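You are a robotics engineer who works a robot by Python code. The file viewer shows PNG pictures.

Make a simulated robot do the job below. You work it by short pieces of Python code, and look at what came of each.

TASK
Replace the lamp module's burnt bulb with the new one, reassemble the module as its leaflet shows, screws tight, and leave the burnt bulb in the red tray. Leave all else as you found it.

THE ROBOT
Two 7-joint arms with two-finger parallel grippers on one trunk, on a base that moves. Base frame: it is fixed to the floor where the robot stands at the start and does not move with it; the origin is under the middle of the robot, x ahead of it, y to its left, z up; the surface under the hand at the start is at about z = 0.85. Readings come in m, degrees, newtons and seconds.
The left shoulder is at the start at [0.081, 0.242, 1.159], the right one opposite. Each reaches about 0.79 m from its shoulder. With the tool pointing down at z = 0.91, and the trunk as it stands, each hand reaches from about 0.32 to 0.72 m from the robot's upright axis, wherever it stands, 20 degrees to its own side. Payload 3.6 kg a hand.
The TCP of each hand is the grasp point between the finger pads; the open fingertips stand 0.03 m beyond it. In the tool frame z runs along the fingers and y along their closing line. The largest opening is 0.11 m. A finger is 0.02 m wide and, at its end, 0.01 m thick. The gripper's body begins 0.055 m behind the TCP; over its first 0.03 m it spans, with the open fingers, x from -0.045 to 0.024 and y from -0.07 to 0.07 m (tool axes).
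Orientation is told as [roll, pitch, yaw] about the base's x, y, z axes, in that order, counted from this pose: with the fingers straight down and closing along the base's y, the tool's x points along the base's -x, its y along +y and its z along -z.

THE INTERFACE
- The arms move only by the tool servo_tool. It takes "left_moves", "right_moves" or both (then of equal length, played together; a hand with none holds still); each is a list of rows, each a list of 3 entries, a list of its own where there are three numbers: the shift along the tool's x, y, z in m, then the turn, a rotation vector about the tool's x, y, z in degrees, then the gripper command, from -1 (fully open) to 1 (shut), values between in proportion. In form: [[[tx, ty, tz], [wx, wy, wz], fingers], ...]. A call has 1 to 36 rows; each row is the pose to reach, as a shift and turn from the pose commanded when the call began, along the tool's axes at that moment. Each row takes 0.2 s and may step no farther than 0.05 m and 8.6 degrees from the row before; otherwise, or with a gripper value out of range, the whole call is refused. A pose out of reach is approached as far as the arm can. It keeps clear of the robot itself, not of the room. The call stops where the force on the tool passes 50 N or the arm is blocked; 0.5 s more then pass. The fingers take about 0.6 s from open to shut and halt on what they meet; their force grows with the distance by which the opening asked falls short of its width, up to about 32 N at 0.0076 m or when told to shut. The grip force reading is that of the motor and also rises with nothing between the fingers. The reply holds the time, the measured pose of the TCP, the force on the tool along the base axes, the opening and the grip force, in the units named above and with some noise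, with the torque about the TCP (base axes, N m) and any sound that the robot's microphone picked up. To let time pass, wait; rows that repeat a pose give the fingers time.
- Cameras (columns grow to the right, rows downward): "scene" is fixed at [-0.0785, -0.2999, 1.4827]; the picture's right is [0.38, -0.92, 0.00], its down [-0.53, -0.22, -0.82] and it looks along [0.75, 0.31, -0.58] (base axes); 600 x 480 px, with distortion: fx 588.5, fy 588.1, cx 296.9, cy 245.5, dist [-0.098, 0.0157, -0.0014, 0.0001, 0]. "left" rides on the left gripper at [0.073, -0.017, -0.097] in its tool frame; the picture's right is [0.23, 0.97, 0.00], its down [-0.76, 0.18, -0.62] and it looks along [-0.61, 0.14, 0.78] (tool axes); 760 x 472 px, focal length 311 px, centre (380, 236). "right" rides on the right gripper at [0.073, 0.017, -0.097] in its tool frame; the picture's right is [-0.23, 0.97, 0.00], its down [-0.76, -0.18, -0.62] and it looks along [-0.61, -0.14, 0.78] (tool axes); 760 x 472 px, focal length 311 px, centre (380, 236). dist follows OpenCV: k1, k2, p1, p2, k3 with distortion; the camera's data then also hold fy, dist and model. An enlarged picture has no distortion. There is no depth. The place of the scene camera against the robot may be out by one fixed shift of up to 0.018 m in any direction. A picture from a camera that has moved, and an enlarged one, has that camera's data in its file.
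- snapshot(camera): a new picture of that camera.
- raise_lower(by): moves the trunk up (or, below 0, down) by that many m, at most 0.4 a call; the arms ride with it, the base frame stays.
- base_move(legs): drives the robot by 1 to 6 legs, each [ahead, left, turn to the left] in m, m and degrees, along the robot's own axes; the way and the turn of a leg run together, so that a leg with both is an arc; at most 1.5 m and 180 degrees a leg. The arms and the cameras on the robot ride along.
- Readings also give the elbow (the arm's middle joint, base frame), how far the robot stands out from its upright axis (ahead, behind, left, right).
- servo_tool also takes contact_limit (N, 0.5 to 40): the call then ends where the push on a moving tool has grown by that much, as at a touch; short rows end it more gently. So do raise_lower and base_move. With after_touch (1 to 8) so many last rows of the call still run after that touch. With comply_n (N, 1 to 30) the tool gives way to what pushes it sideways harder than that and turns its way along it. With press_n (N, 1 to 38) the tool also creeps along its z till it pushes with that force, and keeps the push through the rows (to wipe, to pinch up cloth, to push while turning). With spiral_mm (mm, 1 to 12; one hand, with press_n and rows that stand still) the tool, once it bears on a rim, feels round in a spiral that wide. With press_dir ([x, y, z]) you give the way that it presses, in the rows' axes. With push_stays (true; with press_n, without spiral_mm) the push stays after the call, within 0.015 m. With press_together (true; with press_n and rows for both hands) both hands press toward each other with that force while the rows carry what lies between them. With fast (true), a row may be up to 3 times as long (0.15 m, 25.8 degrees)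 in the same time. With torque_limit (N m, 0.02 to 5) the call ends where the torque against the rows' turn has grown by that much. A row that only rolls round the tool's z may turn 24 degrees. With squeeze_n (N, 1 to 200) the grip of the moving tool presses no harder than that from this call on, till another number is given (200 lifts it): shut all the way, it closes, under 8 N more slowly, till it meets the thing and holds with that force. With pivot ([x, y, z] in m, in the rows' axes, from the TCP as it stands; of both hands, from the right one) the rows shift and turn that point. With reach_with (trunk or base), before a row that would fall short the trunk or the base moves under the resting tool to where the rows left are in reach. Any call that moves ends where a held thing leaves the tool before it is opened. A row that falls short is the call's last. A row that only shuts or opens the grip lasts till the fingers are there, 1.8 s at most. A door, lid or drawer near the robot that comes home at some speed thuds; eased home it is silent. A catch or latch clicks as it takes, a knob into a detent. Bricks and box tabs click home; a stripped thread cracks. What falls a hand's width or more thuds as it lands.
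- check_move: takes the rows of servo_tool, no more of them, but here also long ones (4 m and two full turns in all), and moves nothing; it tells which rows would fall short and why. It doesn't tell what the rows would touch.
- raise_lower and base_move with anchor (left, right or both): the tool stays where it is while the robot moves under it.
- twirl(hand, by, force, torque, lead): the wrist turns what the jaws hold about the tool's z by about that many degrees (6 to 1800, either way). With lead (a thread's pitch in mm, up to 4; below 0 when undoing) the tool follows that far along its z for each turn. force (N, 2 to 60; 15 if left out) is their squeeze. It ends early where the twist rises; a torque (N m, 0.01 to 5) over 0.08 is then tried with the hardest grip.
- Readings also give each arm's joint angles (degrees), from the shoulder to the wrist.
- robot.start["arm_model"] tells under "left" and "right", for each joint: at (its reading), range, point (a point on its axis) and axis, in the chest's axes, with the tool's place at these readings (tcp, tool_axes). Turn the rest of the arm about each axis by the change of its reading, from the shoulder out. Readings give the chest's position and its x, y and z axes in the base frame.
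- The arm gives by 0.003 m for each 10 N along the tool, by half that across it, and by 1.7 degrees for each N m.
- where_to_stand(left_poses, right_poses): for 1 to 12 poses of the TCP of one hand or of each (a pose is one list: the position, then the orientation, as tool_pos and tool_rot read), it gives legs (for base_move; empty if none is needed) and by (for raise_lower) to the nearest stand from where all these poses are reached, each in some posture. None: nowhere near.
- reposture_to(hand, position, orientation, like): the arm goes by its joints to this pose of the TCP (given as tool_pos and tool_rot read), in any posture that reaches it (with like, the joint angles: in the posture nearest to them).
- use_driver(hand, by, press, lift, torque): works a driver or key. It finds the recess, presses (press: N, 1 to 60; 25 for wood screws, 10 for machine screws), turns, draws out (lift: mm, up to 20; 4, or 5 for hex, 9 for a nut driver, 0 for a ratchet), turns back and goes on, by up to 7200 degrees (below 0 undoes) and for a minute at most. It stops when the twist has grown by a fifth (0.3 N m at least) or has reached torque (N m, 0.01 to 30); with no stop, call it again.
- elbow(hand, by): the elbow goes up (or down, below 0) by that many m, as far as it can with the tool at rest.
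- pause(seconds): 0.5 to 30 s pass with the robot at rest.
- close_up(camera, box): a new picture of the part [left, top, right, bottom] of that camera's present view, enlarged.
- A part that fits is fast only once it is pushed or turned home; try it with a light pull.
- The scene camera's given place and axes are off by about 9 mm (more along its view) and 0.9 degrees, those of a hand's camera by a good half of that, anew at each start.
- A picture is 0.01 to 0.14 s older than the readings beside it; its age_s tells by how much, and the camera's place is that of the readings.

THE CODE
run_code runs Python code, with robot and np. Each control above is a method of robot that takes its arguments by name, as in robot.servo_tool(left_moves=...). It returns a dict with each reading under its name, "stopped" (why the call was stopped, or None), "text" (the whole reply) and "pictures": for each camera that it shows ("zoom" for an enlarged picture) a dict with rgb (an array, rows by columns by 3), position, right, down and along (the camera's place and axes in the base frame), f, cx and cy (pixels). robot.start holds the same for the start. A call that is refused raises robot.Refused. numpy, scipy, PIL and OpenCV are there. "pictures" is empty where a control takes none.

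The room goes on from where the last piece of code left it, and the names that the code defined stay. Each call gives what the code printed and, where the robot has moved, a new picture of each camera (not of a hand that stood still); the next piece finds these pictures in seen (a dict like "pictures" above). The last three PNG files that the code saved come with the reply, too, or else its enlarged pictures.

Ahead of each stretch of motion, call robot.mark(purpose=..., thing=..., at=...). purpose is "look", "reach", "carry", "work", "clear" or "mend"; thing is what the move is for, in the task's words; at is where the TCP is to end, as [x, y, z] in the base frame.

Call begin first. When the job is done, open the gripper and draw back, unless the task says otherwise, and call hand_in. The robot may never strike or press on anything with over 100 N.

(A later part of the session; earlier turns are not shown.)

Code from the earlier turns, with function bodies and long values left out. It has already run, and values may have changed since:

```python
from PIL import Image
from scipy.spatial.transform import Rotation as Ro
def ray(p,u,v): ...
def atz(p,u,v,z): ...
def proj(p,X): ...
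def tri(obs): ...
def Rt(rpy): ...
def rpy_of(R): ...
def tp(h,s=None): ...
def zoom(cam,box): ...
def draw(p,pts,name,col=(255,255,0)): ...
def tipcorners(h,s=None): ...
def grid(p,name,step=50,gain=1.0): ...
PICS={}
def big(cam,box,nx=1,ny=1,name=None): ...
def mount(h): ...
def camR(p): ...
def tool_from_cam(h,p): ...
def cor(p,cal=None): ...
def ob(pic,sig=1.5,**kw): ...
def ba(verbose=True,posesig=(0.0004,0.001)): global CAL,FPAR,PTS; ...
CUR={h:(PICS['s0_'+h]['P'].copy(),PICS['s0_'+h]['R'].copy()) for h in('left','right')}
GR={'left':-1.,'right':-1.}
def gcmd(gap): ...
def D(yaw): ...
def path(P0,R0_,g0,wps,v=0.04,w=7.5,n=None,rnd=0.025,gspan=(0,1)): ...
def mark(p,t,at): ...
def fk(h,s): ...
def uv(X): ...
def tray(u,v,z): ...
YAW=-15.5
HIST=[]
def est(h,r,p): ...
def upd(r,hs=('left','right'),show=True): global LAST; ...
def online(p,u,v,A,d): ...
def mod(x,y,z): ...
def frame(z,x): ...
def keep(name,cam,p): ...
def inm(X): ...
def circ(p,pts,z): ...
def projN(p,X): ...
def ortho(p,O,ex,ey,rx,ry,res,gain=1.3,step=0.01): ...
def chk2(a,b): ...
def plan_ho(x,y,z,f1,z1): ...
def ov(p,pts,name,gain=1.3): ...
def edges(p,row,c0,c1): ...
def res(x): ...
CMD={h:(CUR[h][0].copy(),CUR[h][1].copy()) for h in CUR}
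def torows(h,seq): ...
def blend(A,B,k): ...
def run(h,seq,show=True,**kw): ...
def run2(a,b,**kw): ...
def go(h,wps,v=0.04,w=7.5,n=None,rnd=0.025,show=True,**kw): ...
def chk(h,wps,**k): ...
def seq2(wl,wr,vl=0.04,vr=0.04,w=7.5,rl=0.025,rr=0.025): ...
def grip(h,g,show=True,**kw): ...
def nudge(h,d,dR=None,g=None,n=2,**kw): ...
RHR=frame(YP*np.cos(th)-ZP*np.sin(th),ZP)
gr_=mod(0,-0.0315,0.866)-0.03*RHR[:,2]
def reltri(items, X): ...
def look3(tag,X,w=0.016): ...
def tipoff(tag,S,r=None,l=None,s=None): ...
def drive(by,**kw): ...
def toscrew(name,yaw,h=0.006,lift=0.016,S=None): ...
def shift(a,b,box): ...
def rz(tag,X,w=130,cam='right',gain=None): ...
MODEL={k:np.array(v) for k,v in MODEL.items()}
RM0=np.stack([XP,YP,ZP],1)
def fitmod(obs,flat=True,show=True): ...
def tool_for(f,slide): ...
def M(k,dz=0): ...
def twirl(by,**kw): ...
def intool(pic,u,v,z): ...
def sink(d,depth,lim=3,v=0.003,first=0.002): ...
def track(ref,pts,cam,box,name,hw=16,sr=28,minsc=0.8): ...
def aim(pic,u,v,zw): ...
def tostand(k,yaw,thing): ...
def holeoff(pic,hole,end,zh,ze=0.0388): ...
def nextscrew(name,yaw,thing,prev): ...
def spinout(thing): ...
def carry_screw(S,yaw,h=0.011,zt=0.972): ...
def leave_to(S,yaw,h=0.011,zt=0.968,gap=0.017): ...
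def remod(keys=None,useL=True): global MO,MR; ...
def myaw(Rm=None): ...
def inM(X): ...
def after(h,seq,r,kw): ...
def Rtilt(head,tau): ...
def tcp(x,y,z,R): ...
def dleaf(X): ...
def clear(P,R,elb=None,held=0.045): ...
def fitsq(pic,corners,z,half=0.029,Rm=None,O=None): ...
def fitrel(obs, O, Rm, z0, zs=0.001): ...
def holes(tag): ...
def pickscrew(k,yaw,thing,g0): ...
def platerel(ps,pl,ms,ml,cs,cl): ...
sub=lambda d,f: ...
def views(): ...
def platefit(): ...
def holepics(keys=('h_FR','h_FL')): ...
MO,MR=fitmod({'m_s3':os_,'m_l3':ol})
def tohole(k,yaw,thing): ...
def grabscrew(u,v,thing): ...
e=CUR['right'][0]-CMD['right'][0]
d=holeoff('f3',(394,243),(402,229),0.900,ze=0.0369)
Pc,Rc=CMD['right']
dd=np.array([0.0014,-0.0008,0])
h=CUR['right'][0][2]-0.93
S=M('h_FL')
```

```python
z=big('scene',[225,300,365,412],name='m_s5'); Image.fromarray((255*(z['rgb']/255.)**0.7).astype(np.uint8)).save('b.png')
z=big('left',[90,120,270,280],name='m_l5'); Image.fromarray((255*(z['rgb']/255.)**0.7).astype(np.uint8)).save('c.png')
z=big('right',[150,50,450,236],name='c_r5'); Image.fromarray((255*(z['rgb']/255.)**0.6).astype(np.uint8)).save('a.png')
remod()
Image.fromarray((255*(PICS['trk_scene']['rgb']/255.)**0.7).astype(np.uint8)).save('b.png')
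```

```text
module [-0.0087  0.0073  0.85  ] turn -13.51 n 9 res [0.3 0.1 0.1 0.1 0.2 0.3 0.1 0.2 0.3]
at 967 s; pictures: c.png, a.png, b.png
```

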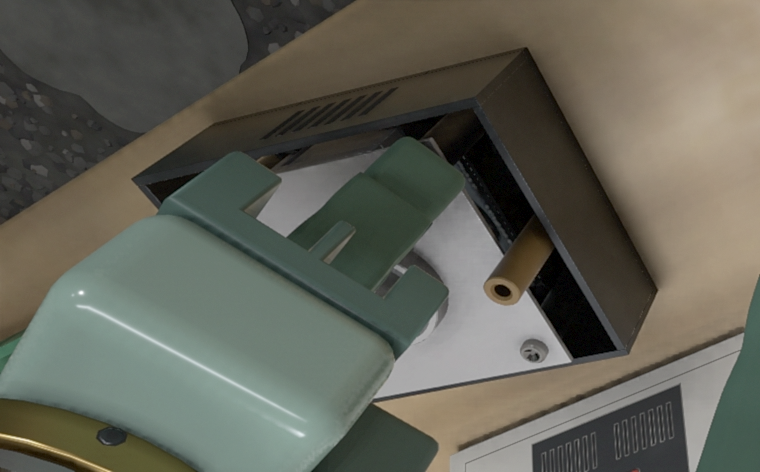

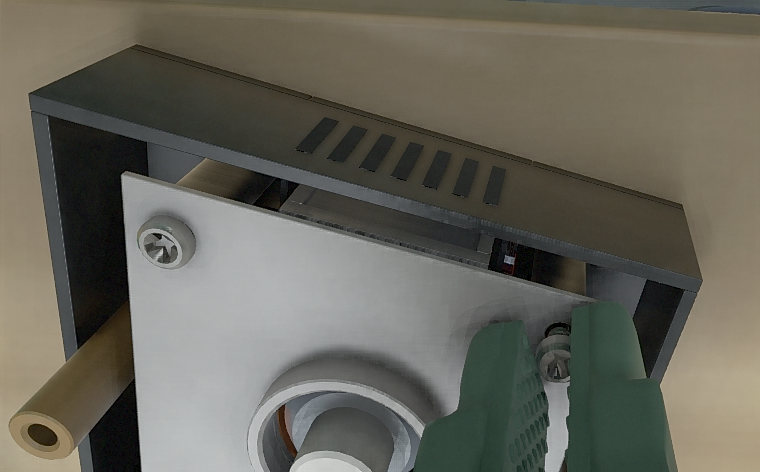

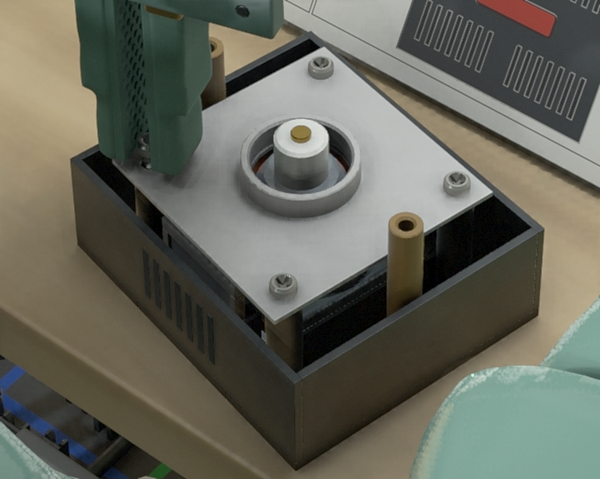

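```python
Os={};Rs={}
obsM={'m_s5':{'post_R':(405,224),'r_FL':(70,160),'r_FR':(298,378),'r_BR':(544,229),'r_BL':(310,32),'b_FL':(77,244),'b_FR':(296,468),'b_BR':(538,315),'bulbtop':(300,131)},
      'c_r5':{'post_R':(42,436),'r_FR':(29,94),'r_FL':(701,282),'b_FR':(134,45),'b_FL':(683,204)},
      'm_l5':{'post_L':(502,291),'r_FL':(475,99),'r_FR':(132,179),'r_BL':(627,355),'b_FL':(526,48),'b_BL':(656,289)}}
obsP={'m_s5':{'pl_FR':(275,318),'pl_BR':(494,191),'pl_BL':(323,47),'pl_FL':(112,164)},'c_r5':{'pl_FR':(121,175),'h_FL':(558,335)},'m_l5':{'pl_FL':(432,137),'pl_BL':(571,362)}}
for k in obsM:
    Os[k],Rs[k]=fitmod({k:obsM[k]}); x=fitrel({k:obsP[k]},Os[k],Rs[k],0,zs=0.0001)
x=fitrel(obsP,Os,Rs,0,zs=0.0002)
for k in('FL','FR','BR','BL'): print(k,((Ro.from_rotvec([0,0,x[3]]).apply(MODEL['h_'+k])+x[:3]-MODEL['h_'+k])*1e3).round(2))
B=Os['c_r5']+Rs['c_r5']@MODEL['h_FL']; print('bore',B, proj(cor(PICS['f3']),B), CUR['right'][0])
print(holeoff('f3',(397,243),(395,240),0.900,ze=0.0369))
for k,uv in{'FR':(283,280),'BR':(457,178),'BL':(321,63)}.items(): print(k,Rs['m_s5'].T@(atz(cor(PICS['m_s5']),*uv,0.9038)-Os['m_s5']))
```

```text
module [-0.0094  0.0069  0.85  ] turn [  0.     0.   -13.31] rms mm 0.55
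part in module mm [-0.66  0.04 -0.02] turn -0.09 rms 0.67
module [-0.0086  0.0073  0.85  ] turn [  0.     0.   -13.37] rms mm 0.21
part in module mm [-0.45  0.87 -0.07] turn -0.1 rms 0.33
module [-0.0079  0.0073  0.85  ] turn [  0.     0.   -13.48] rms mm 0.37
part in module mm [-1.5   1.48  0.02] turn -1.1 rms 0.18
part in module mm [-0.26  0.68 -0.68] turn -0.24 rms 0.55
FL [-0.11  0.82 -0.68]
FR [-0.41  0.82 -0.68]
BR [-0.41  0.53 -0.68]
BL [-0.12  0.53 -0.68]
bore [ 0.4446 -0.0187  0.9   ] [386.822  243.5397] [ 0.4458 -0.0179  0.9359]
hole-end mm [ 0.2   0.25 -0.96]
[-0.0002  0.0002  0.    ]
FR [-0.0355 -0.0352  0.0538]
BR [ 0.0362 -0.0359  0.0538]
BL [0.036  0.0353 0.0538]
at 967 s; pictures: none, as the robot has not moved
```

```python
Pc,Rc=CMD['right']; dd=np.array([-0.0005,-0.0010,0])
seq=[(Pc+dd*f,Rc,1.0) for f in (0.35,0.7,1,1,1,1)]
r=robot.servo_tool(right_moves=torows('right',seq),press_n=3.5); upd(r,('right',)); CMD['right']=(CUR['right'][0].copy(),CUR['right'][1].copy())
h=CUR['right'][0][2]-0.93; print('tips over plate',h)
S=M('h_FL'); rz('f3',S,w=126); rz('f3s',S+[0,0,0.004],w=100,cam='scene')
```

```text
right t 967.9 pos [ 0.4456 -0.0188  0.9336] rpy [ 0.1 -0.4  0.2] F [-0.1, -1.2, 4.1] T [-0.03, -0.02, 0.02] gap 0.0079 gf 22.2 j [109.9, 15.9, -102.1, 103.3, -112.5, 94.0, -122.5]
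tips over plate 0.0035697261697157368
f3 predicted pixel 385.2 238.8
f3s predicted pixel 305.2 243.3
at 968 s; pictures: scene, f3.png, f3s.png
```

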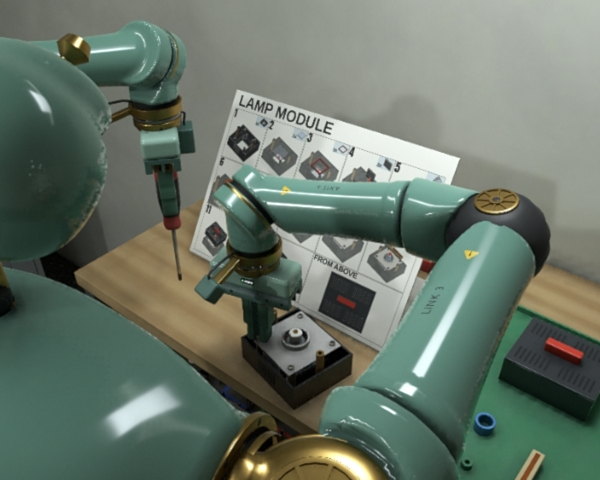

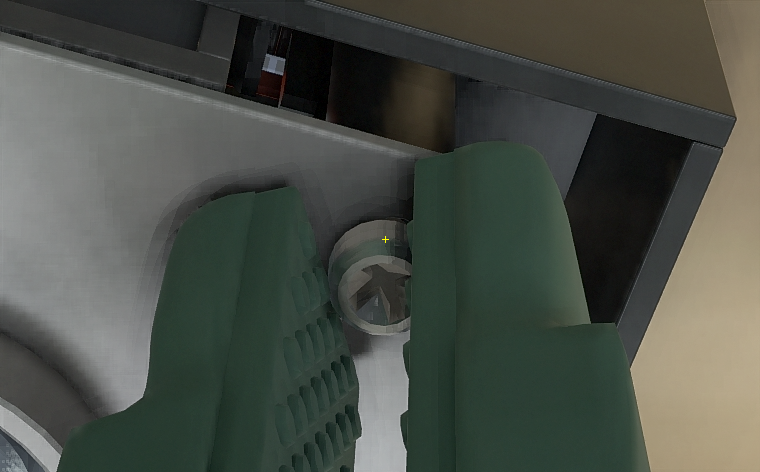

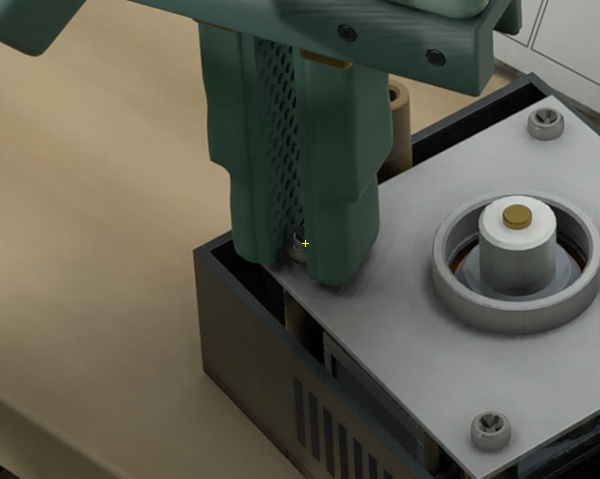

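```python
mark('work','fourth screw',CUR['right'][0]-[0,0,0.002])
r=twirl(1200,force=12,lead=0.7,torque=0.04)
remod()
S=M('h_FL'); rz('t2',S+[0,0,0.004],w=126); rz('t2l',S+[0,0,0.004],w=126,cam='left'); rz('t2s',S+[0,0,0.004],w=100,cam='scene')
```

```text
right t 1023.3 pos [ 0.4451 -0.0197  0.9323] rpy [-0.9  0.4 59.2] F [0.5, -0.1, 0.0] T [-0.01, 0.01, -0.01] gap 0.0159 gf 0.1 j [93.4, 16.4, -83.8, 103.2, -137.2, 118.8, 166.6]
  >> ['fingers rolled: 1200.0', 'strokes: 7']
module [-0.009   0.0044  0.85  ] turn -15.7 n 7 res [0.2 0.4 0.  0.6 0.  0.5 0.2]
t2 predicted pixel 385.3 240.9
t2l predicted pixel 381.7 238.7
t2s predicted pixel 303.2 243.5
at 1023 s; pictures: scene, right, t2.png, t2l.png, t2s.png
```

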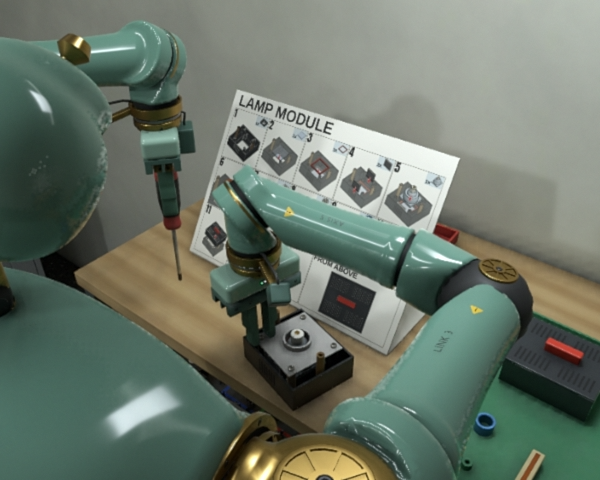

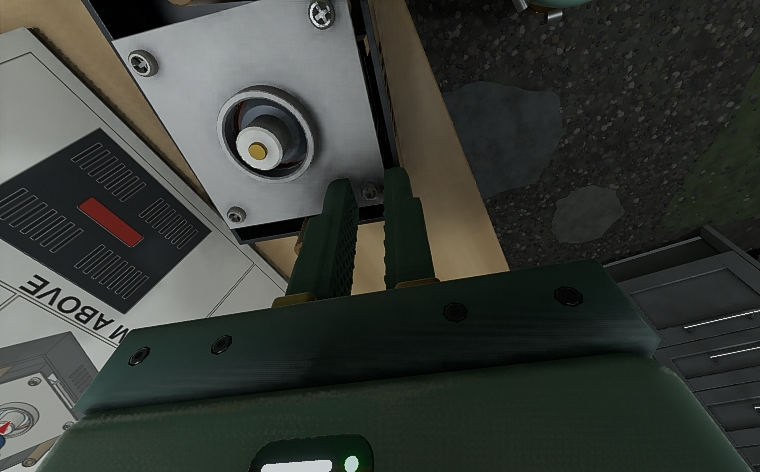

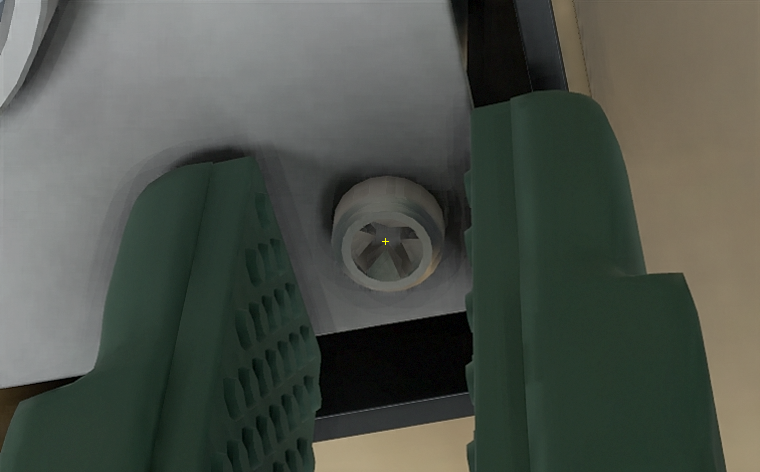

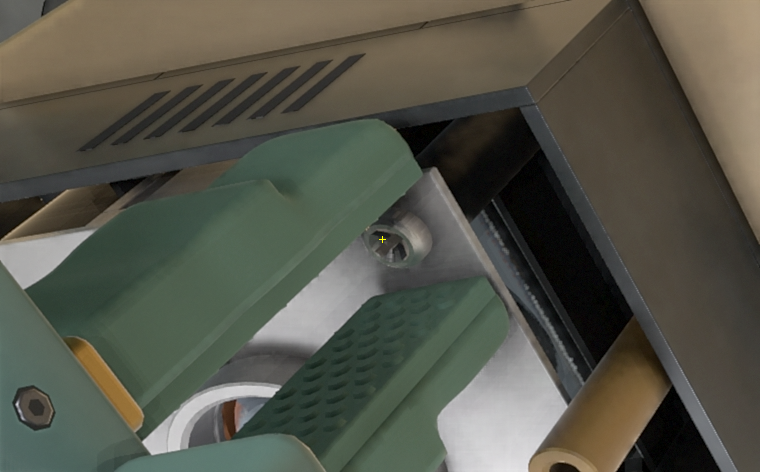

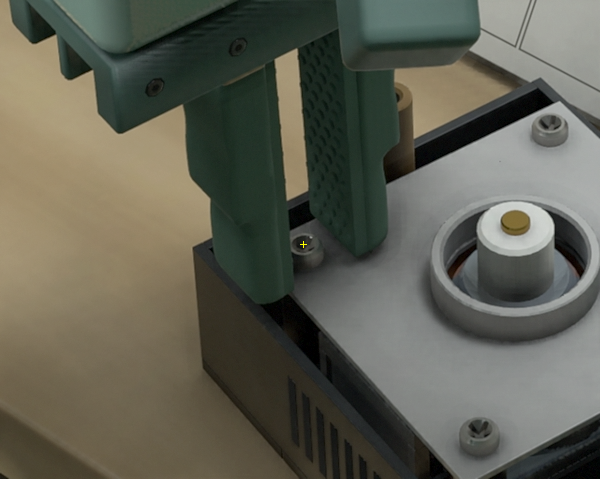

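```python
X,e=tri([(cor(PICS['t2']),386,251),(cor(PICS['t2l']),386,247)]); print('head top',inM(X),e)
for r,c in HIST:
    if 55<r.get('time',0)<140 and 'right_joint angles' in r: print(r['time'],inm(c['right'][0]).round(4),rpy_of(c['right'][1]).round(1),r['right_joint angles'],r['right_finger_gap'],r['right_grip_force'], inm(c['left'][0]).round(3), r['left_joint angles'])
print(RHR, gr_, inm(gr_))
def RT(yaw,tilt):
    return D(yaw)@Ro.from_rotvec([0,np.radians(tilt),0]).as_matrix()
print(RT(YAW-90,58))
```

```text
head top [-0.0354  0.0365  0.0549] [0.0005057693976994329, 0.0005057693976994874]
58.5 [-0.0358 -0.0565  1.0691] [ -53.5   89.8 -159. ] [38.4, 65.7, -39.2, 131.2, -47.5, 25.9, -75.5] 0.0263 32.1 [-0.036 -0.033  1.203] [126.5, -8.7, -77.8, 66.1, 162.9, -136.1, 116.4]
60.5 [-0.0359 -0.0567  1.0688] [ -24.5   89.8 -129.9] [38.3, 65.7, -38.9, 131.3, -47.9, 26.0, -75.2] 0.0263 32.1 [-0.036 -0.04   1.12 ] [114.9, -6.7, -78.2, 77.9, 147.0, -126.9, 117.3]
61.3 [-0.0359 -0.0567  1.0688] [ -23.5   89.8 -129. ] [38.3, 65.7, -38.9, 131.3, -47.9, 26.0, -75.2] 0.0263 32.2 [-0.037 -0.036  1.121] [114.9, -6.1, -78.2, 78.8, 147.1, -126.8, 117.5]
61.9 [-0.0358 -0.0567  1.0689] [ -39.9   89.8 -145.4] [38.3, 65.7, -38.9, 131.3, -47.8, 26.0, -75.2] 0.0263 32.0 [-0.037 -0.037  1.12 ] [114.9, -6.2, -78.2, 78.5, 147.2, -126.9, 117.3]
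62.6 [-0.0359 -0.0567  1.069 ] [ -49.    89.8 -154.5] [38.3, 65.7, -38.9, 131.3, -47.8, 26.0, -75.2] 0.0454 0.0 [-0.037 -0.037  1.121] [114.9, -6.2, -78.2, 78.5, 147.2, -126.9, 117.3]
64.9 [-0.0002 -0.0991  0.8942] [  -0.4   58.2 -105.8] [41.9, 65.0, -53.1, 117.2, -86.2, 43.6, -63.1] 0.1098 0.0 [-0.037 -0.036  1.12 ] [114.8, -6.1, -78.3, 78.7, 147.1, -126.8, 117.4]
67.2 [ 0.0008 -0.0549  0.8832] [   0.1   57.8 -105.4] [45.5, 56.8, -57.4, 114.5, -96.8, 43.2, -54.3] 0.1098 0.1 [-0.035 -0.035  1.09 ] [110.1, -6.4, -79.3, 79.7, 143.5, -126.8, 117.3]
67.8 [ 0.0003 -0.0546  0.8835] [  -0.    57.9 -105.4] [45.5, 56.7, -57.4, 114.5, -96.7, 43.3, -54.4] 0.1038 32.1 [-0.035 -0.035  1.091] [110.1, -6.4, -79.3, 79.7, 143.5, -126.8, 117.3]
68.8 [ 0.0006 -0.0547  0.8834] [  -0.1   57.9 -105.5] [45.4, 56.7, -57.4, 114.4, -96.5, 43.3, -54.6] 0.1038 31.9 [-0.035 -0.034  1.078] [108.5, -6.1, -79.7, 80.6, 141.5, -125.8, 116.8]
69.5 [ 0.0007 -0.0548  0.8835] [  -0.1   57.9 -105.5] [45.4, 56.7, -57.3, 114.4, -96.5, 43.3, -54.6] 0.1038 32.1 [-0.033 -0.036  1.078] [108.4, -6.5, -79.8, 79.9, 141.3, -125.9, 116.5]
132.4 [ 0.0006 -0.0548  0.8835] [  -0.    57.7 -105.4] [45.7, 56.8, -57.5, 114.6, -96.8, 43.4, -54.2] 0.1038 31.4 [-0.035 -0.036  1.077] [141.8, -12.5, -118.8, 79.9, 164.5, -82.5, 134.0]
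136.9 [ 0.0004 -0.0549  0.8837] [  -0.    57.7 -105.4] [45.8, 56.9, -57.4, 114.8, -96.9, 43.4, -53.9] 0.1038 31.9 [ 0.039 -0.038  1.08 ] [105.1, -16.0, -73.0, 54.2, 134.8, -133.9, 14.4]
[[ 0.1416  0.9636  0.2266]
 [ 0.5106 -0.2672  0.8172]
 [ 0.848  -0.     -0.5299]] [ 0.4498 -0.1317  0.8819] [-0.     -0.0569  0.8819]
[[ 0.1416  0.9636  0.2266]
 [ 0.5106 -0.2672  0.8172]
 [ 0.848   0.     -0.5299]]
at 1023 s; pictures: none, as the robot has not moved
```

```python
def MM(x,y,z): return MO+MR@np.array([x,y,z-0.85])
P,R=CMD['right']; y0=rpy_of(R)[2]; y1=myaw()-90+360; print(y0,y1)
w=[(np.array([P[0],P[1],0.968]),RT(y0+14,0),gcmd(0.02)),
   (MM(-0.015,-0.020,0.995),RT(y0+75,8),gcmd(0.04)),
   (MM(-0.005,-0.085,0.985),RT(y0+140,32),gcmd(0.09)),
   (MM(0,-0.125,0.925),RT(y1,56),-1.0),
   (MM(0,-0.101,0.894),RT(y1,58),-1.0)]
seq=path(*CMD['right'],GR['right'],w,0.03,7.9,None,0.025); print(len(seq))
for P_,R_,g_ in seq[::2]:
    gap=(1-g_)/2*0.11; tips=[P_+R_@[sx*0.01,sy*(gap/2+0.012),0.03] for sx in(-1,1) for sy in(-1,1)]
    print(inM(P_).round(3),rpy_of(R_).round(0),round(gap,3),'low tip',round(min(t[2] for t in tips),3),'max y',round(max(inM(t)[1] for t in tips),3))
print(chk('right',w,v=0.03,w=7.9))
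```

```text
59.16497013627946 238.7983668069354
27
[-0.037  0.037  0.093] [-1.  0. 63.] 0.017 low tip 0.913 max y 0.048
[-0.035  0.031  0.121] [-0.  1. 79.] 0.022 low tip 0.94 max y 0.048
[-0.029  0.017  0.127] [-1.  3. 94.] 0.027 low tip 0.947 max y 0.039
[-0.024  0.002  0.134] [ -1.   5. 110.] 0.032 low tip 0.953 max y 0.029
[-0.018 -0.012  0.141] [ -1.   7. 125.] 0.037 low tip 0.96 max y 0.019
[-0.014 -0.027  0.144] [ -1.  10. 140.] 0.045 low tip 0.962 max y 0.009
[-0.012 -0.041  0.142] [ -3.  16. 154.] 0.056 low tip 0.958 max y 0.002
[-0.009 -0.056  0.139] [ -4.  21. 169.] 0.068 low tip 0.955 max y -0.005
[-0.007 -0.071  0.137] [  -3.   27. -176.] 0.079 low tip 0.954 max y -0.015
[-0.005 -0.085  0.133] [  -0.   32. -160.] 0.09 low tip 0.952 max y -0.03
[-0.003 -0.099  0.114] [  -3.   40. -149.] 0.097 low tip 0.933 max y -0.048
[-0.002 -0.113  0.094] [  -3.   49. -135.] 0.104 low tip 0.914 max y -0.071
[-0.   -0.12  0.07] [   0.   56. -121.] 0.11 low tip 0.895 max y -0.089
[-0.    -0.101  0.044] [   0.   58. -121.] 0.11 low tip 0.87 max y -0.07
right hand would fall short: row 19, 20, 21, 22, 23, 24, 25, 26, 27 (row 19: joint 4 at its end (1 is at the shoulder); short by 0.006 m and 4.0 degrees; another posture of the arm reaches the last pose; with reach_with the robot looks for a place from which the rows are in reach)
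at 1023 s; pictures: scene
```

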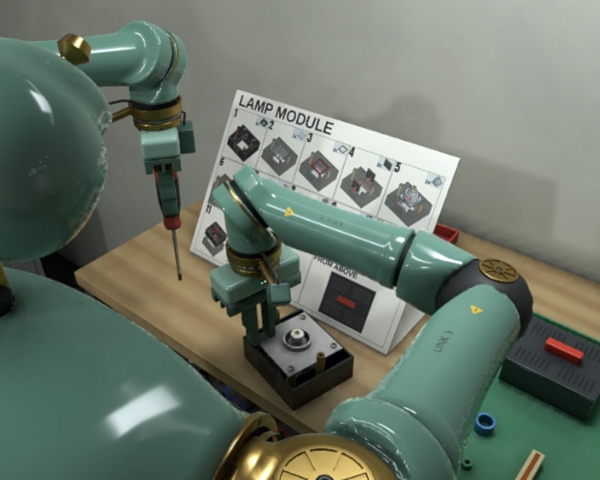

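```python
def pose6(P,R): return list(map(float,P))+list(map(float,rpy_of(R)))
print(robot.start['arm_model']['right'][3] if isinstance(robot.start['arm_model']['right'],list) else robot.start['arm_model']['right'])
r=robot.where_to_stand(right_poses=[pose6(MM(0,-0.101,0.894),RT(y1,58)),pose6(MM(0,-0.0569,0.8819),RT(y1,58))]); print(r if not isinstance(r,dict) else r.get('text'))
for ya,tl in((y1,58),(y1,45),(y1+8,58)):
    w2=[w[0],(MM(-0.0,-0.0,0.995),RT(y0+90,0),gcmd(0.04)),(MM(0,-0.03,0.985),RT(ya,15),gcmd(0.09)),(MM(0,-0.0569,0.93),RT(ya,tl),-1),(MM(0,-0.0569,0.8819),RT(ya,tl),-1.0)]
    print(ya,tl,chk('right',w2,v=0.04,w=8.2))
```

```text
{'at': [112.23, 61.21, -71.88, 134.31, -114.55, 134.25, -152.19], 'range': [[-66.0, 170.0], [-23.0, 147.0], [-147.0, 147.0], [2.0, 144.0], [-164.0, 164.0], [-164.0, 164.0], [-172.0, 172.0]], 'point': [[0.0193, -0.1736, 0.0002], [0.0193, -0.2416, 0.0002], [0.061, -0.3236, 0.0173], [0.1774, -0.5017, 0.0748], [0.2144, -0.424, 0.1189], [0.2449, -0.24, 0.1785], [0.2543, -0.24, 0.1243]], 'axis': [[0.0, -1.0, 0.0001], [0.3789, -0.0001, -0.9254], [0.4457, -0.8763, 0.1826], [-0.6123, -0.1497, 0.7763], [0.1558, 0.9398, 0.3042], [-0.3123, 0.7659, -0.562], [0.1713, -0.0001, -0.9852]], 'slides': [False, False, False, False, False, False, False], 'tcp': [0.2774, -0.24, -0.0087], 'tool_axes': [[-0.9852, 0.0001, -0.1713], [0.0001, 1.0, 0.0], [0.1713, -0.0001, -0.9852]]}
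legs: []
by: 0.0
238.7983668069354 58 every row is in reach
238.7983668069354 45 every row is in reach
246.7983668069354 58 right hand would fall short: row 23, 24, 25, 26, 27, 28, 29, 30, 31 (row 23: joint 5, 7 at its end (1 is at the shoulder); short by 0.001 m and 137.0 degrees; another posture of the arm reaches the last pose; with reach_with the robot looks for a place from which the rows are in reach)
at 1023 s; pictures: scene
```

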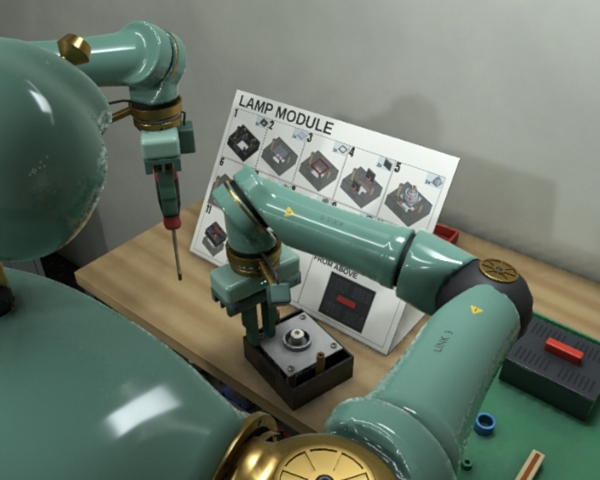

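```python
w=[(np.array([P[0],P[1],0.968]),RT(y0+14,0),gcmd(0.02)),
   (MM(-0.008,0.0,0.99),RT(y0+85,2),gcmd(0.045)),
   (MM(0,-0.04,0.985),RT(y1-22,20),gcmd(0.095)),
   (MM(0,-0.064,0.955),RT(y1,48),-1.0),
   (MM(0,-0.066,0.924),RT(y1,58),-1.0)]
seq=path(*CMD['right'],GR['right'],w,0.03,7.9,None,0.025); print(len(seq))
for P_,R_,g_ in seq[::2]:
    gap=(1-g_)/2*0.11; tips=[P_+R_@[sx*0.01,sy*(gap/2+0.012),0.03] for sx in(-1,1) for sy in(-1,1)]
    print(inM(P_).round(3),rpy_of(R_).round(0),round(gap,3),'low tip',round(min(t[2] for t in tips),3))
c=chk('right',w,v=0.03,w=7.9); print(c)
if c.startswith('every'):
    mark('reach','lamp module base',MM(0,-0.0569,0.8819)); go('right',w,v=0.03,w=7.9,squeeze_n=200)
    remod(); keep('hb','right',robot.snapshot(camera='right')['pictures']['right']); print(inM(CUR['right'][0]))
```

```text
28
[-0.037  0.037  0.093] [-1.  0. 63.] 0.017 low tip 0.913
[-0.034  0.034  0.12 ] [-0.  0. 79.] 0.022 low tip 0.94
[-0.028  0.026  0.124] [-0.  1. 94.] 0.027 low tip 0.944
[-0.022  0.018  0.129] [ -0.   1. 109.] 0.033 low tip 0.949
[-0.016  0.01   0.134] [ -0.   1. 125.] 0.038 low tip 0.954
[-0.01   0.002  0.139] [ -0.   2. 140.] 0.044 low tip 0.958
[-0.007 -0.006  0.139] [ -2.   5. 155.] 0.053 low tip 0.958
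[-0.005 -0.014  0.138] [ -3.   8. 170.] 0.063 low tip 0.955
[-0.003 -0.023  0.137] [  -3.   12. -175.] 0.073 low tip 0.953
[-0.002 -0.031  0.136] [  -2.   16. -160.] 0.084 low tip 0.953
[-0.    -0.039  0.134] [  -0.   20. -145.] 0.094 low tip 0.953
[-0.    -0.049  0.123] [  -1.   31. -136.] 0.101 low tip 0.941
[-0.    -0.06   0.111] [  -1.   43. -126.] 0.107 low tip 0.931
[ 0.    -0.065  0.082] [   0.   55. -121.] 0.11 low tip 0.907
every row is in reach
right t 1029.5 pos [ 0.422  -0.1259  0.923 ] rpy [  -0.1   58.2 -120.9] F [-0.5, -1.0, 0.4] T [0.0, -0.03, 0.01] gap 0.1078 gf 0.0 j [80.3, 68.7, -93.8, 136.9, -143.5, 27.9, 21.0]
   err mm right [-1.3  0.7 -1. ]
module [-0.0089  0.0044  0.85  ] turn -15.77 n 6 res [0.3 0.2 0.8 0.6 0.6 0.2]
[-0.0015 -0.066   0.073 ]
at 1029 s; pictures: scene, right, 1232_zoom.png, 1233_zoom.png
```

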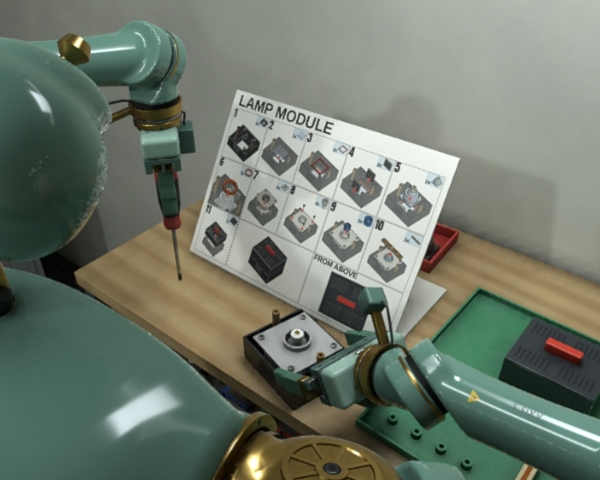

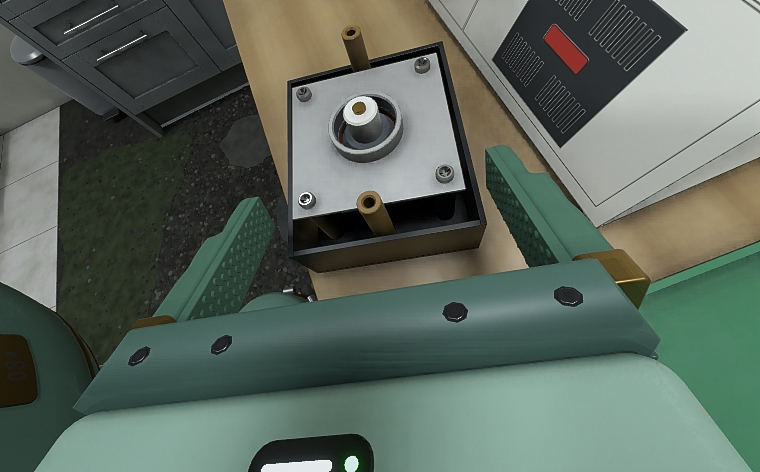

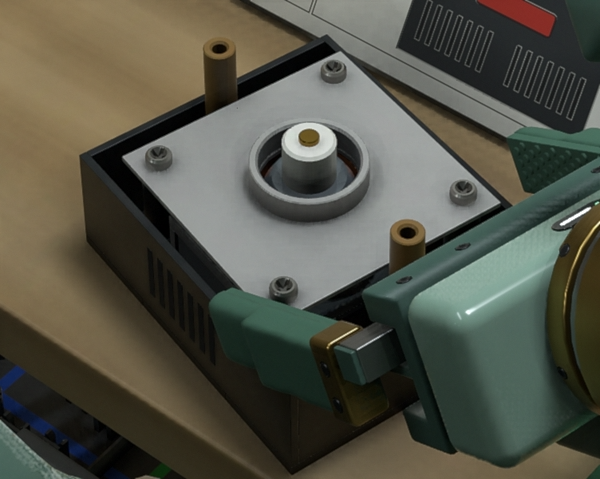

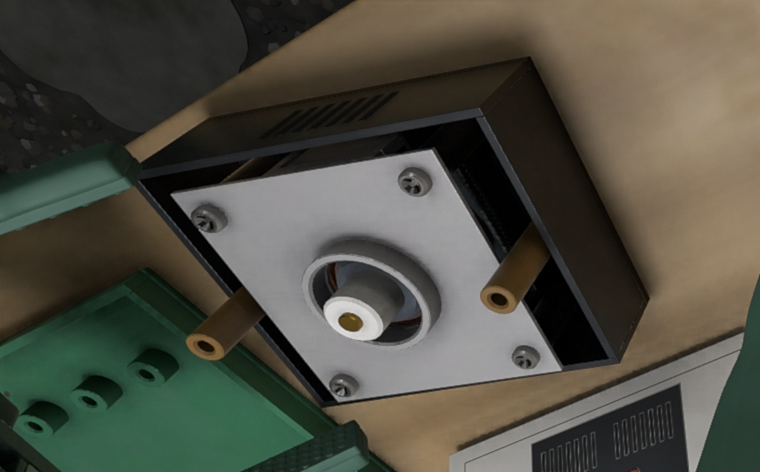

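```python
O,Rm=fitmod({'hb':{'post_L':(351.5,33),'post_R':(369,202),'r_FR':(290,255),'r_BR':(487,224),'r_FL':(288,81),'r_BL':(441,42),'bulbtop':(359,107)}})
Pc,Rc=CUR['right']; print('tcp in module (hand cam)',Rm.T@(Pc-O), 'closing line',Rm.T@Rc[:,1])
e=CUR['right'][0]-CMD['right'][0]; print(e)
```

```text
module [-0.0098  0.0044  0.85  ] turn [  0.     0.   -15.84] rms mm 0.69
tcp in module (hand cam) [-0.0006 -0.0658  0.073 ] closing line [ 1.      0.0084 -0.0006]
[-0.0008  0.0005 -0.0006]
at 1029 s; pictures: none, as the robot has not moved
```

```python
tgt=MM(-0.0002,-0.0565,0.8830)
r=go('right',[(MM(-0.0001,-0.062,0.905),RT(y1,58),-1.0),(tgt,RT(y1,58),-1.0)],v=0.006,rnd=0.005,contact_limit=5)
print(inM(CUR['right'][0]))
if not r['stopped']:
    mark('work','lamp module base',CUR['right'][0]); grip('right',1.0)
remod()
```

```text
right t 1031.9 pos [ 0.4285 -0.1205  0.8816] rpy [  -0.    58.2 -120.9] F [1.6, -0.3, -0.7] T [-0.02, 0.04, 0.0] gap 0.1078 gf 0.0 j [71.8, 65.2, -91.7, 132.0, -150.9, 25.4, 23.5]
   err mm right [ 0.4 -2.2 -1.4]
[ 0.0013 -0.0581  0.0316]
right t 1032.8 pos [ 0.4283 -0.12    0.8813] rpy [  -0.1   58.3 -121.2] F [0.3, 0.2, 0.1] T [0.01, -0.01, -0.03] gap 0.1035 gf 32.5 j [71.2, 65.1, -91.1, 132.2, -151.8, 25.9, 24.1]
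module [-0.0078  0.0046  0.85  ] turn -15.78 n 5 res [0.4 0.  0.5 0.3 0.1]
at 1033 s; pictures: scene, right, 1242_zoom.png, 1243_zoom.png
```

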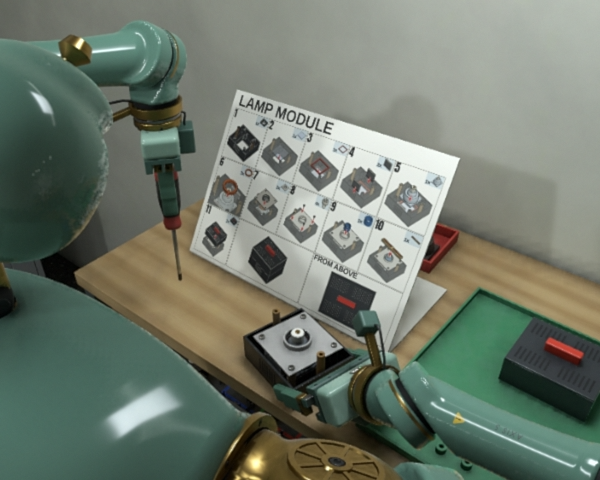

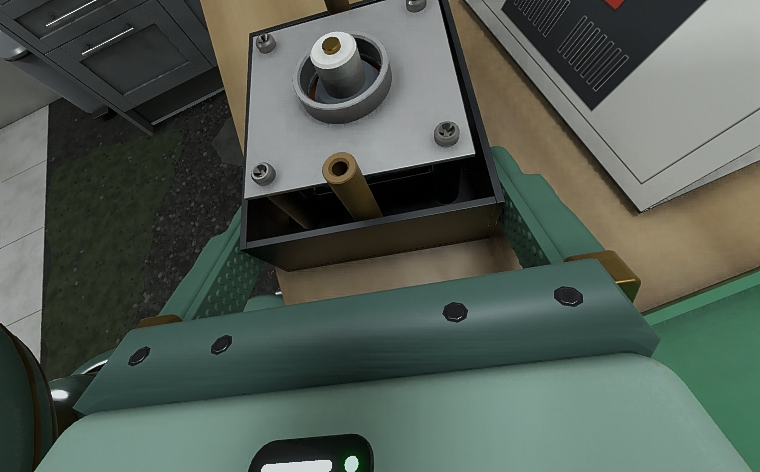

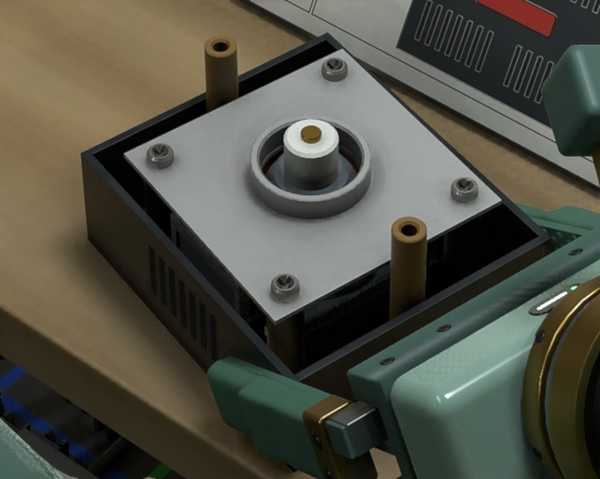

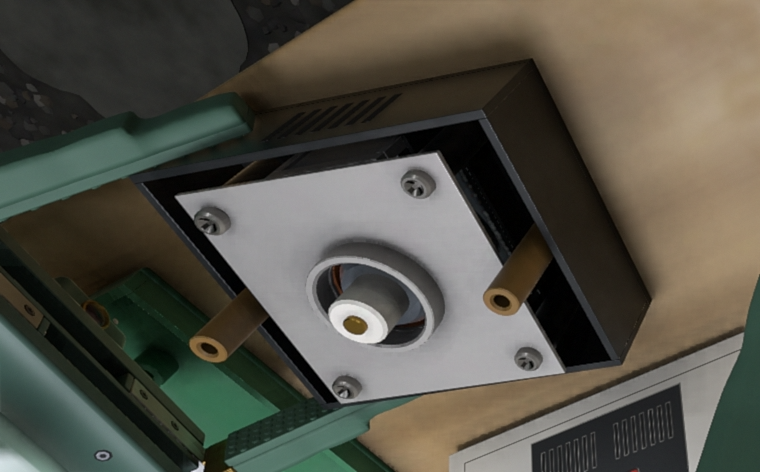

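```python
z=big('scene',[270,190,370,270],name='lf1'); Image.fromarray(z['rgb']).resize((1000,800),Image.LANCZOS).save('a.png')
z=big('scene',[340,210,440,290],name='lf2'); Image.fromarray(z['rgb']).resize((1000,800),Image.LANCZOS).save('b.png')
z=big('scene',[190,200,310,296],name='lf3'); Image.fromarray(z['rgb']).resize((1000,800),Image.LANCZOS).save('c.png')
```

```text
at 1033 s; pictures: a.png, b.png, c.png
```

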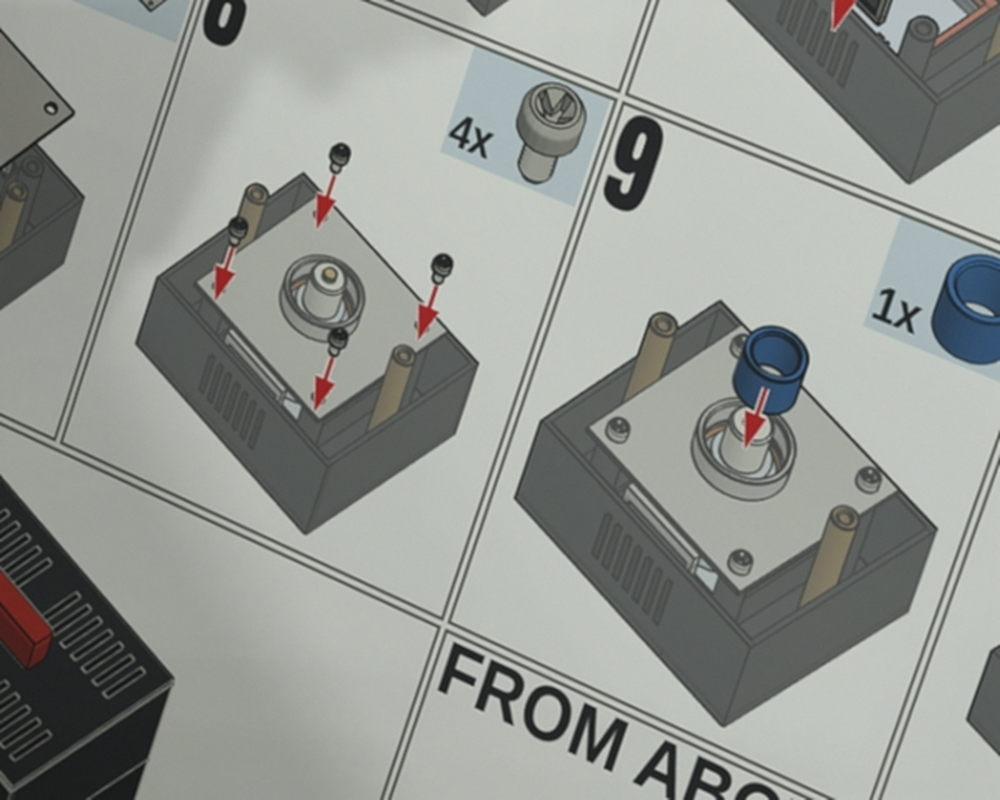

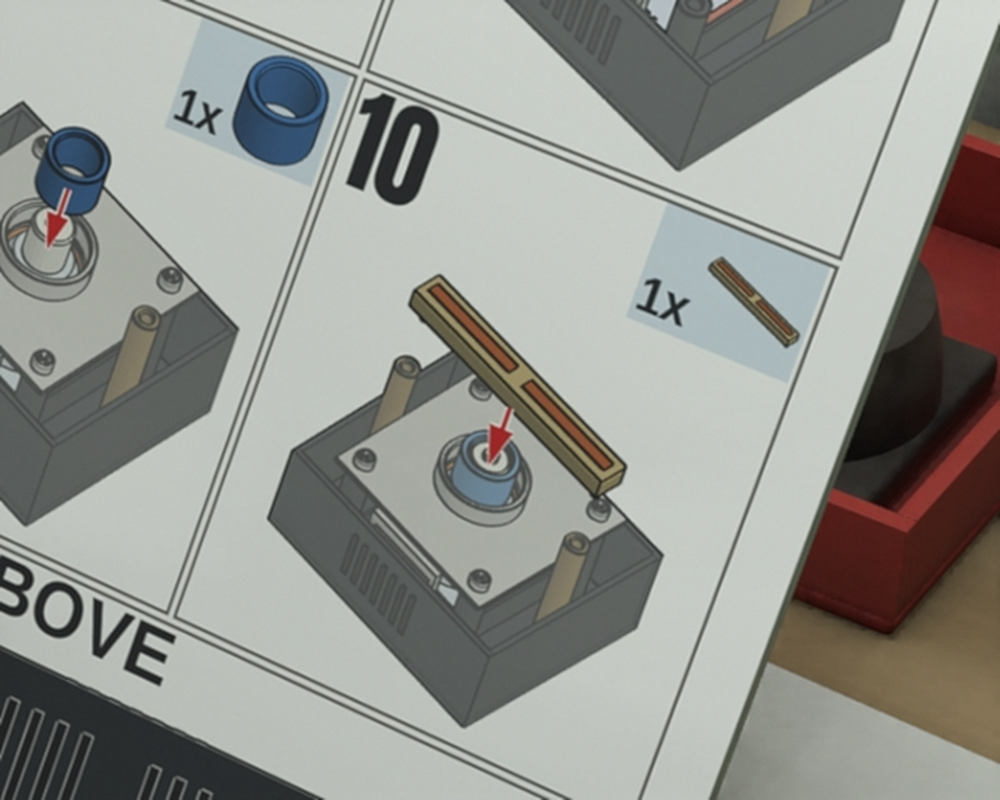

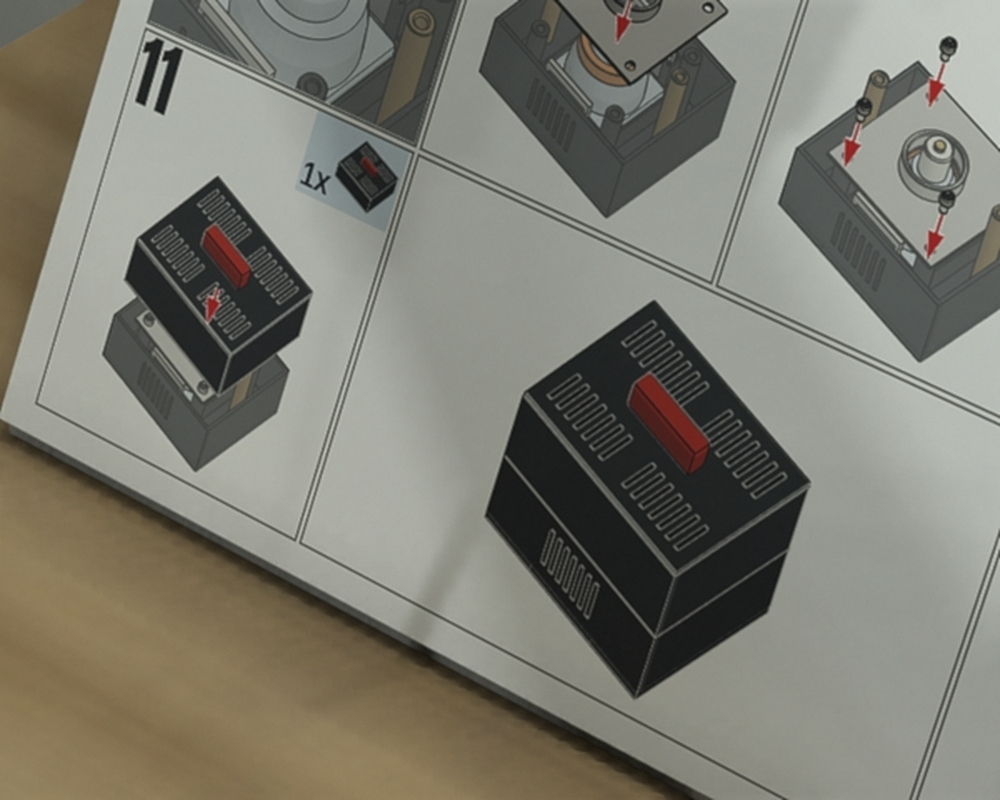

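```python
O1=mod(0,0,0.85); dR=RM0@MR.T
Pc,Rc=CMD['right']; Pr=O1+dR@(Pc-MO); Pr[2]=Pc[2]+0.0003; Rr=dR@Rc
REL=(CUR['right'][1].T@(MO-CUR['right'][0]),CUR['right'][1].T@MR)
S=mod(-0.0359,0.0359,0.9043)
wl=toscrew('x',-55,h=0.0075,lift=0.02,S=S)
a=path(*CMD['left'],GR['left'],wl,0.022,7.5,None,0.012); n=len(a)
b=path(*CMD['right'],GR['right'],[(Pr,Rr,None)],n=7); b=b+[b[-1]]*(n-len(b)); print(n)
c=chk2(a,b); print(c)
if c.startswith('every'):
    mark('reach','front-left screw',wl[-1][0]); run2(a,b)
    MO=CUR['right'][0]+CUR['right'][1]@REL[0]; MR=CUR['right'][1]@REL[1]; print(inm(MO),myaw()-YAW); MO[2]=0.85; MR=Ro.from_euler('z',myaw(),degrees=True).as_matrix()
    look3('d1',M('s_FL')); z=big('scene',[225,300,365,412],name='m_s6'); Image.fromarray((255*(z['rgb']/255.)**0.7).astype(np.uint8)).save('b.png')
```

```text
13
every row is in reach
left t 1035.7 pos [ 0.4411 -0.0348  1.0825] rpy [  0.3   0.2 -54.9] F [-0.1, -0.1, -1.1] T [0.04, 0.0, 0.0] gap 0.029 gf 32.0 j [130.0, 5.7, -99.0, 89.5, 150.9, -103.0, 57.5]
right t 1035.7 pos [ 0.4492 -0.1318  0.8827] rpy [  -0.1   58.2 -105.5] F [-1.1, -0.1, 0.4] T [-0.05, -0.05, 0.05] gap 0.1035 gf 32.1 j [88.7, 62.9, -106.0, 119.1, -69.1, 19.7, -56.2]
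   err mm left [-1.2 -1.5  1.2]
   err mm right [0.1 0.5 0. ]
[-0.0003  0.0009  0.8513] -0.08062991184086599
at 1036 s; pictures: scene, right, left, d1.png, b.png
```

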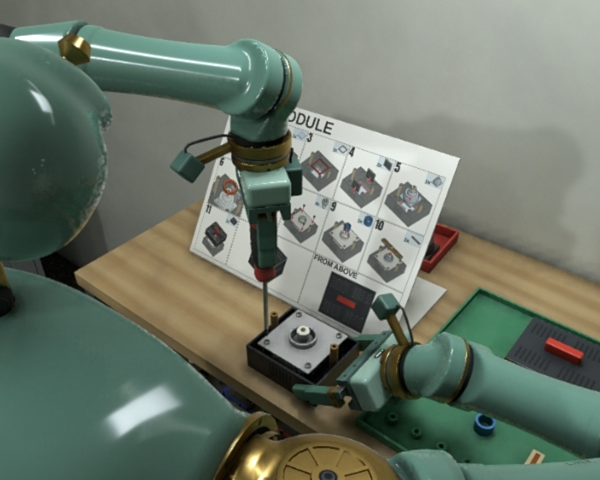

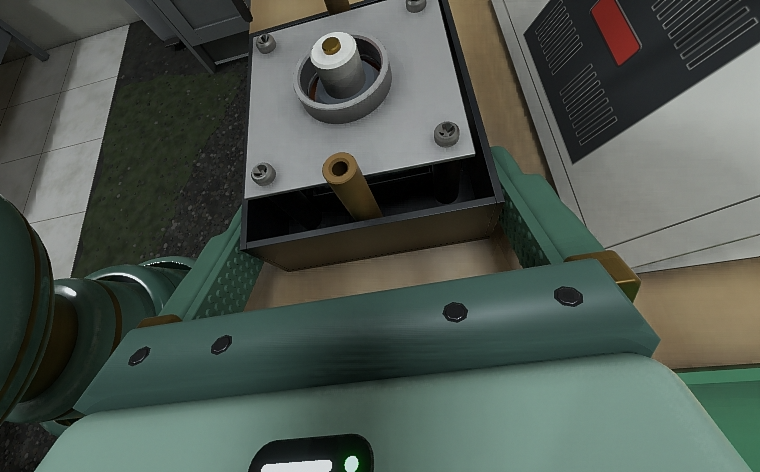

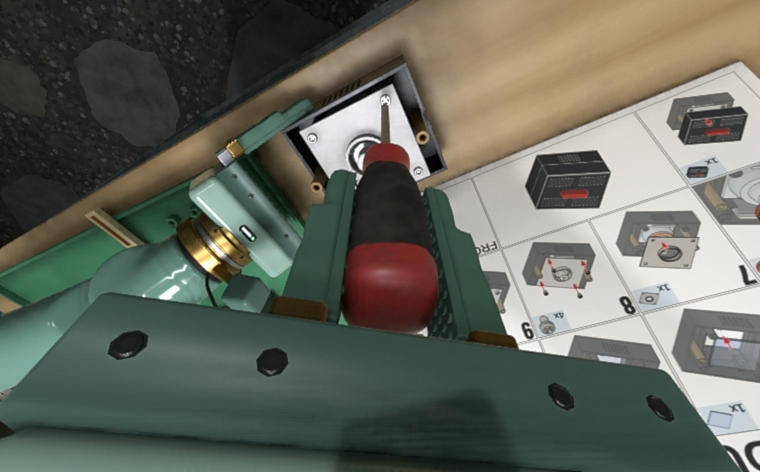

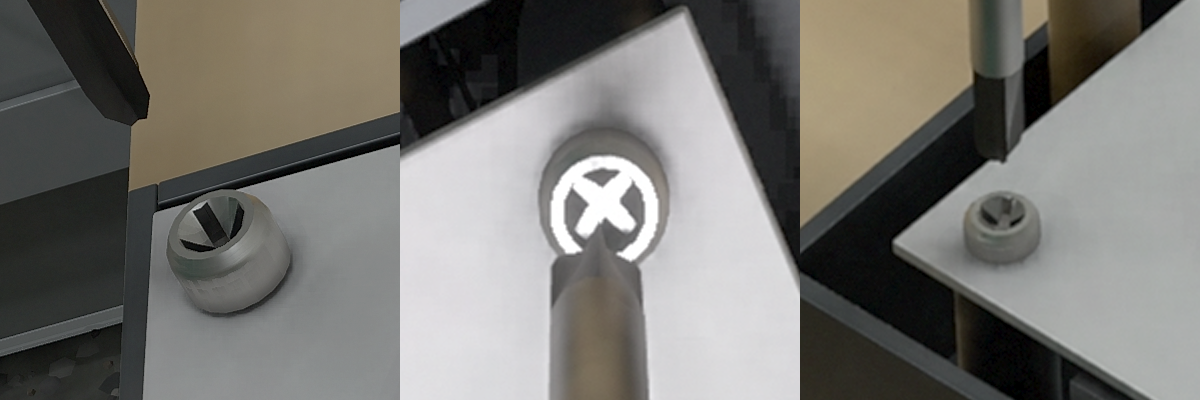

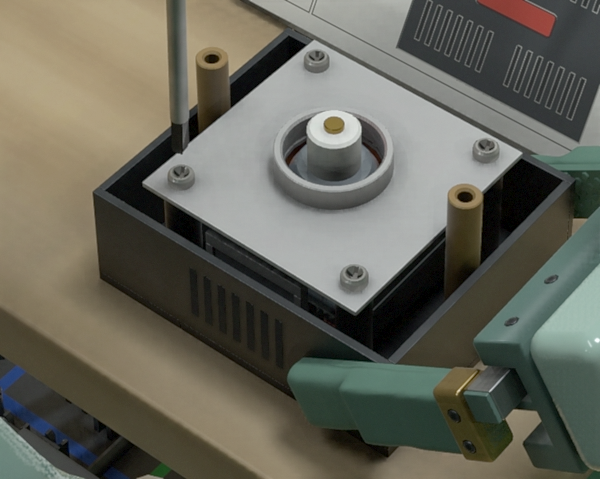

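```python
S=M('s_FL')
d=tipoff('d1',S,r=(212,222,140,121),l=(605,211,601,226),s=(1002,210,1003,162))
```

```text
tip-screw mm (x,y,z) [-0.75 -0.24  8.41] res [0.17 0.72 0.75]
at 1036 s; pictures: none, as the robot has not moved
```

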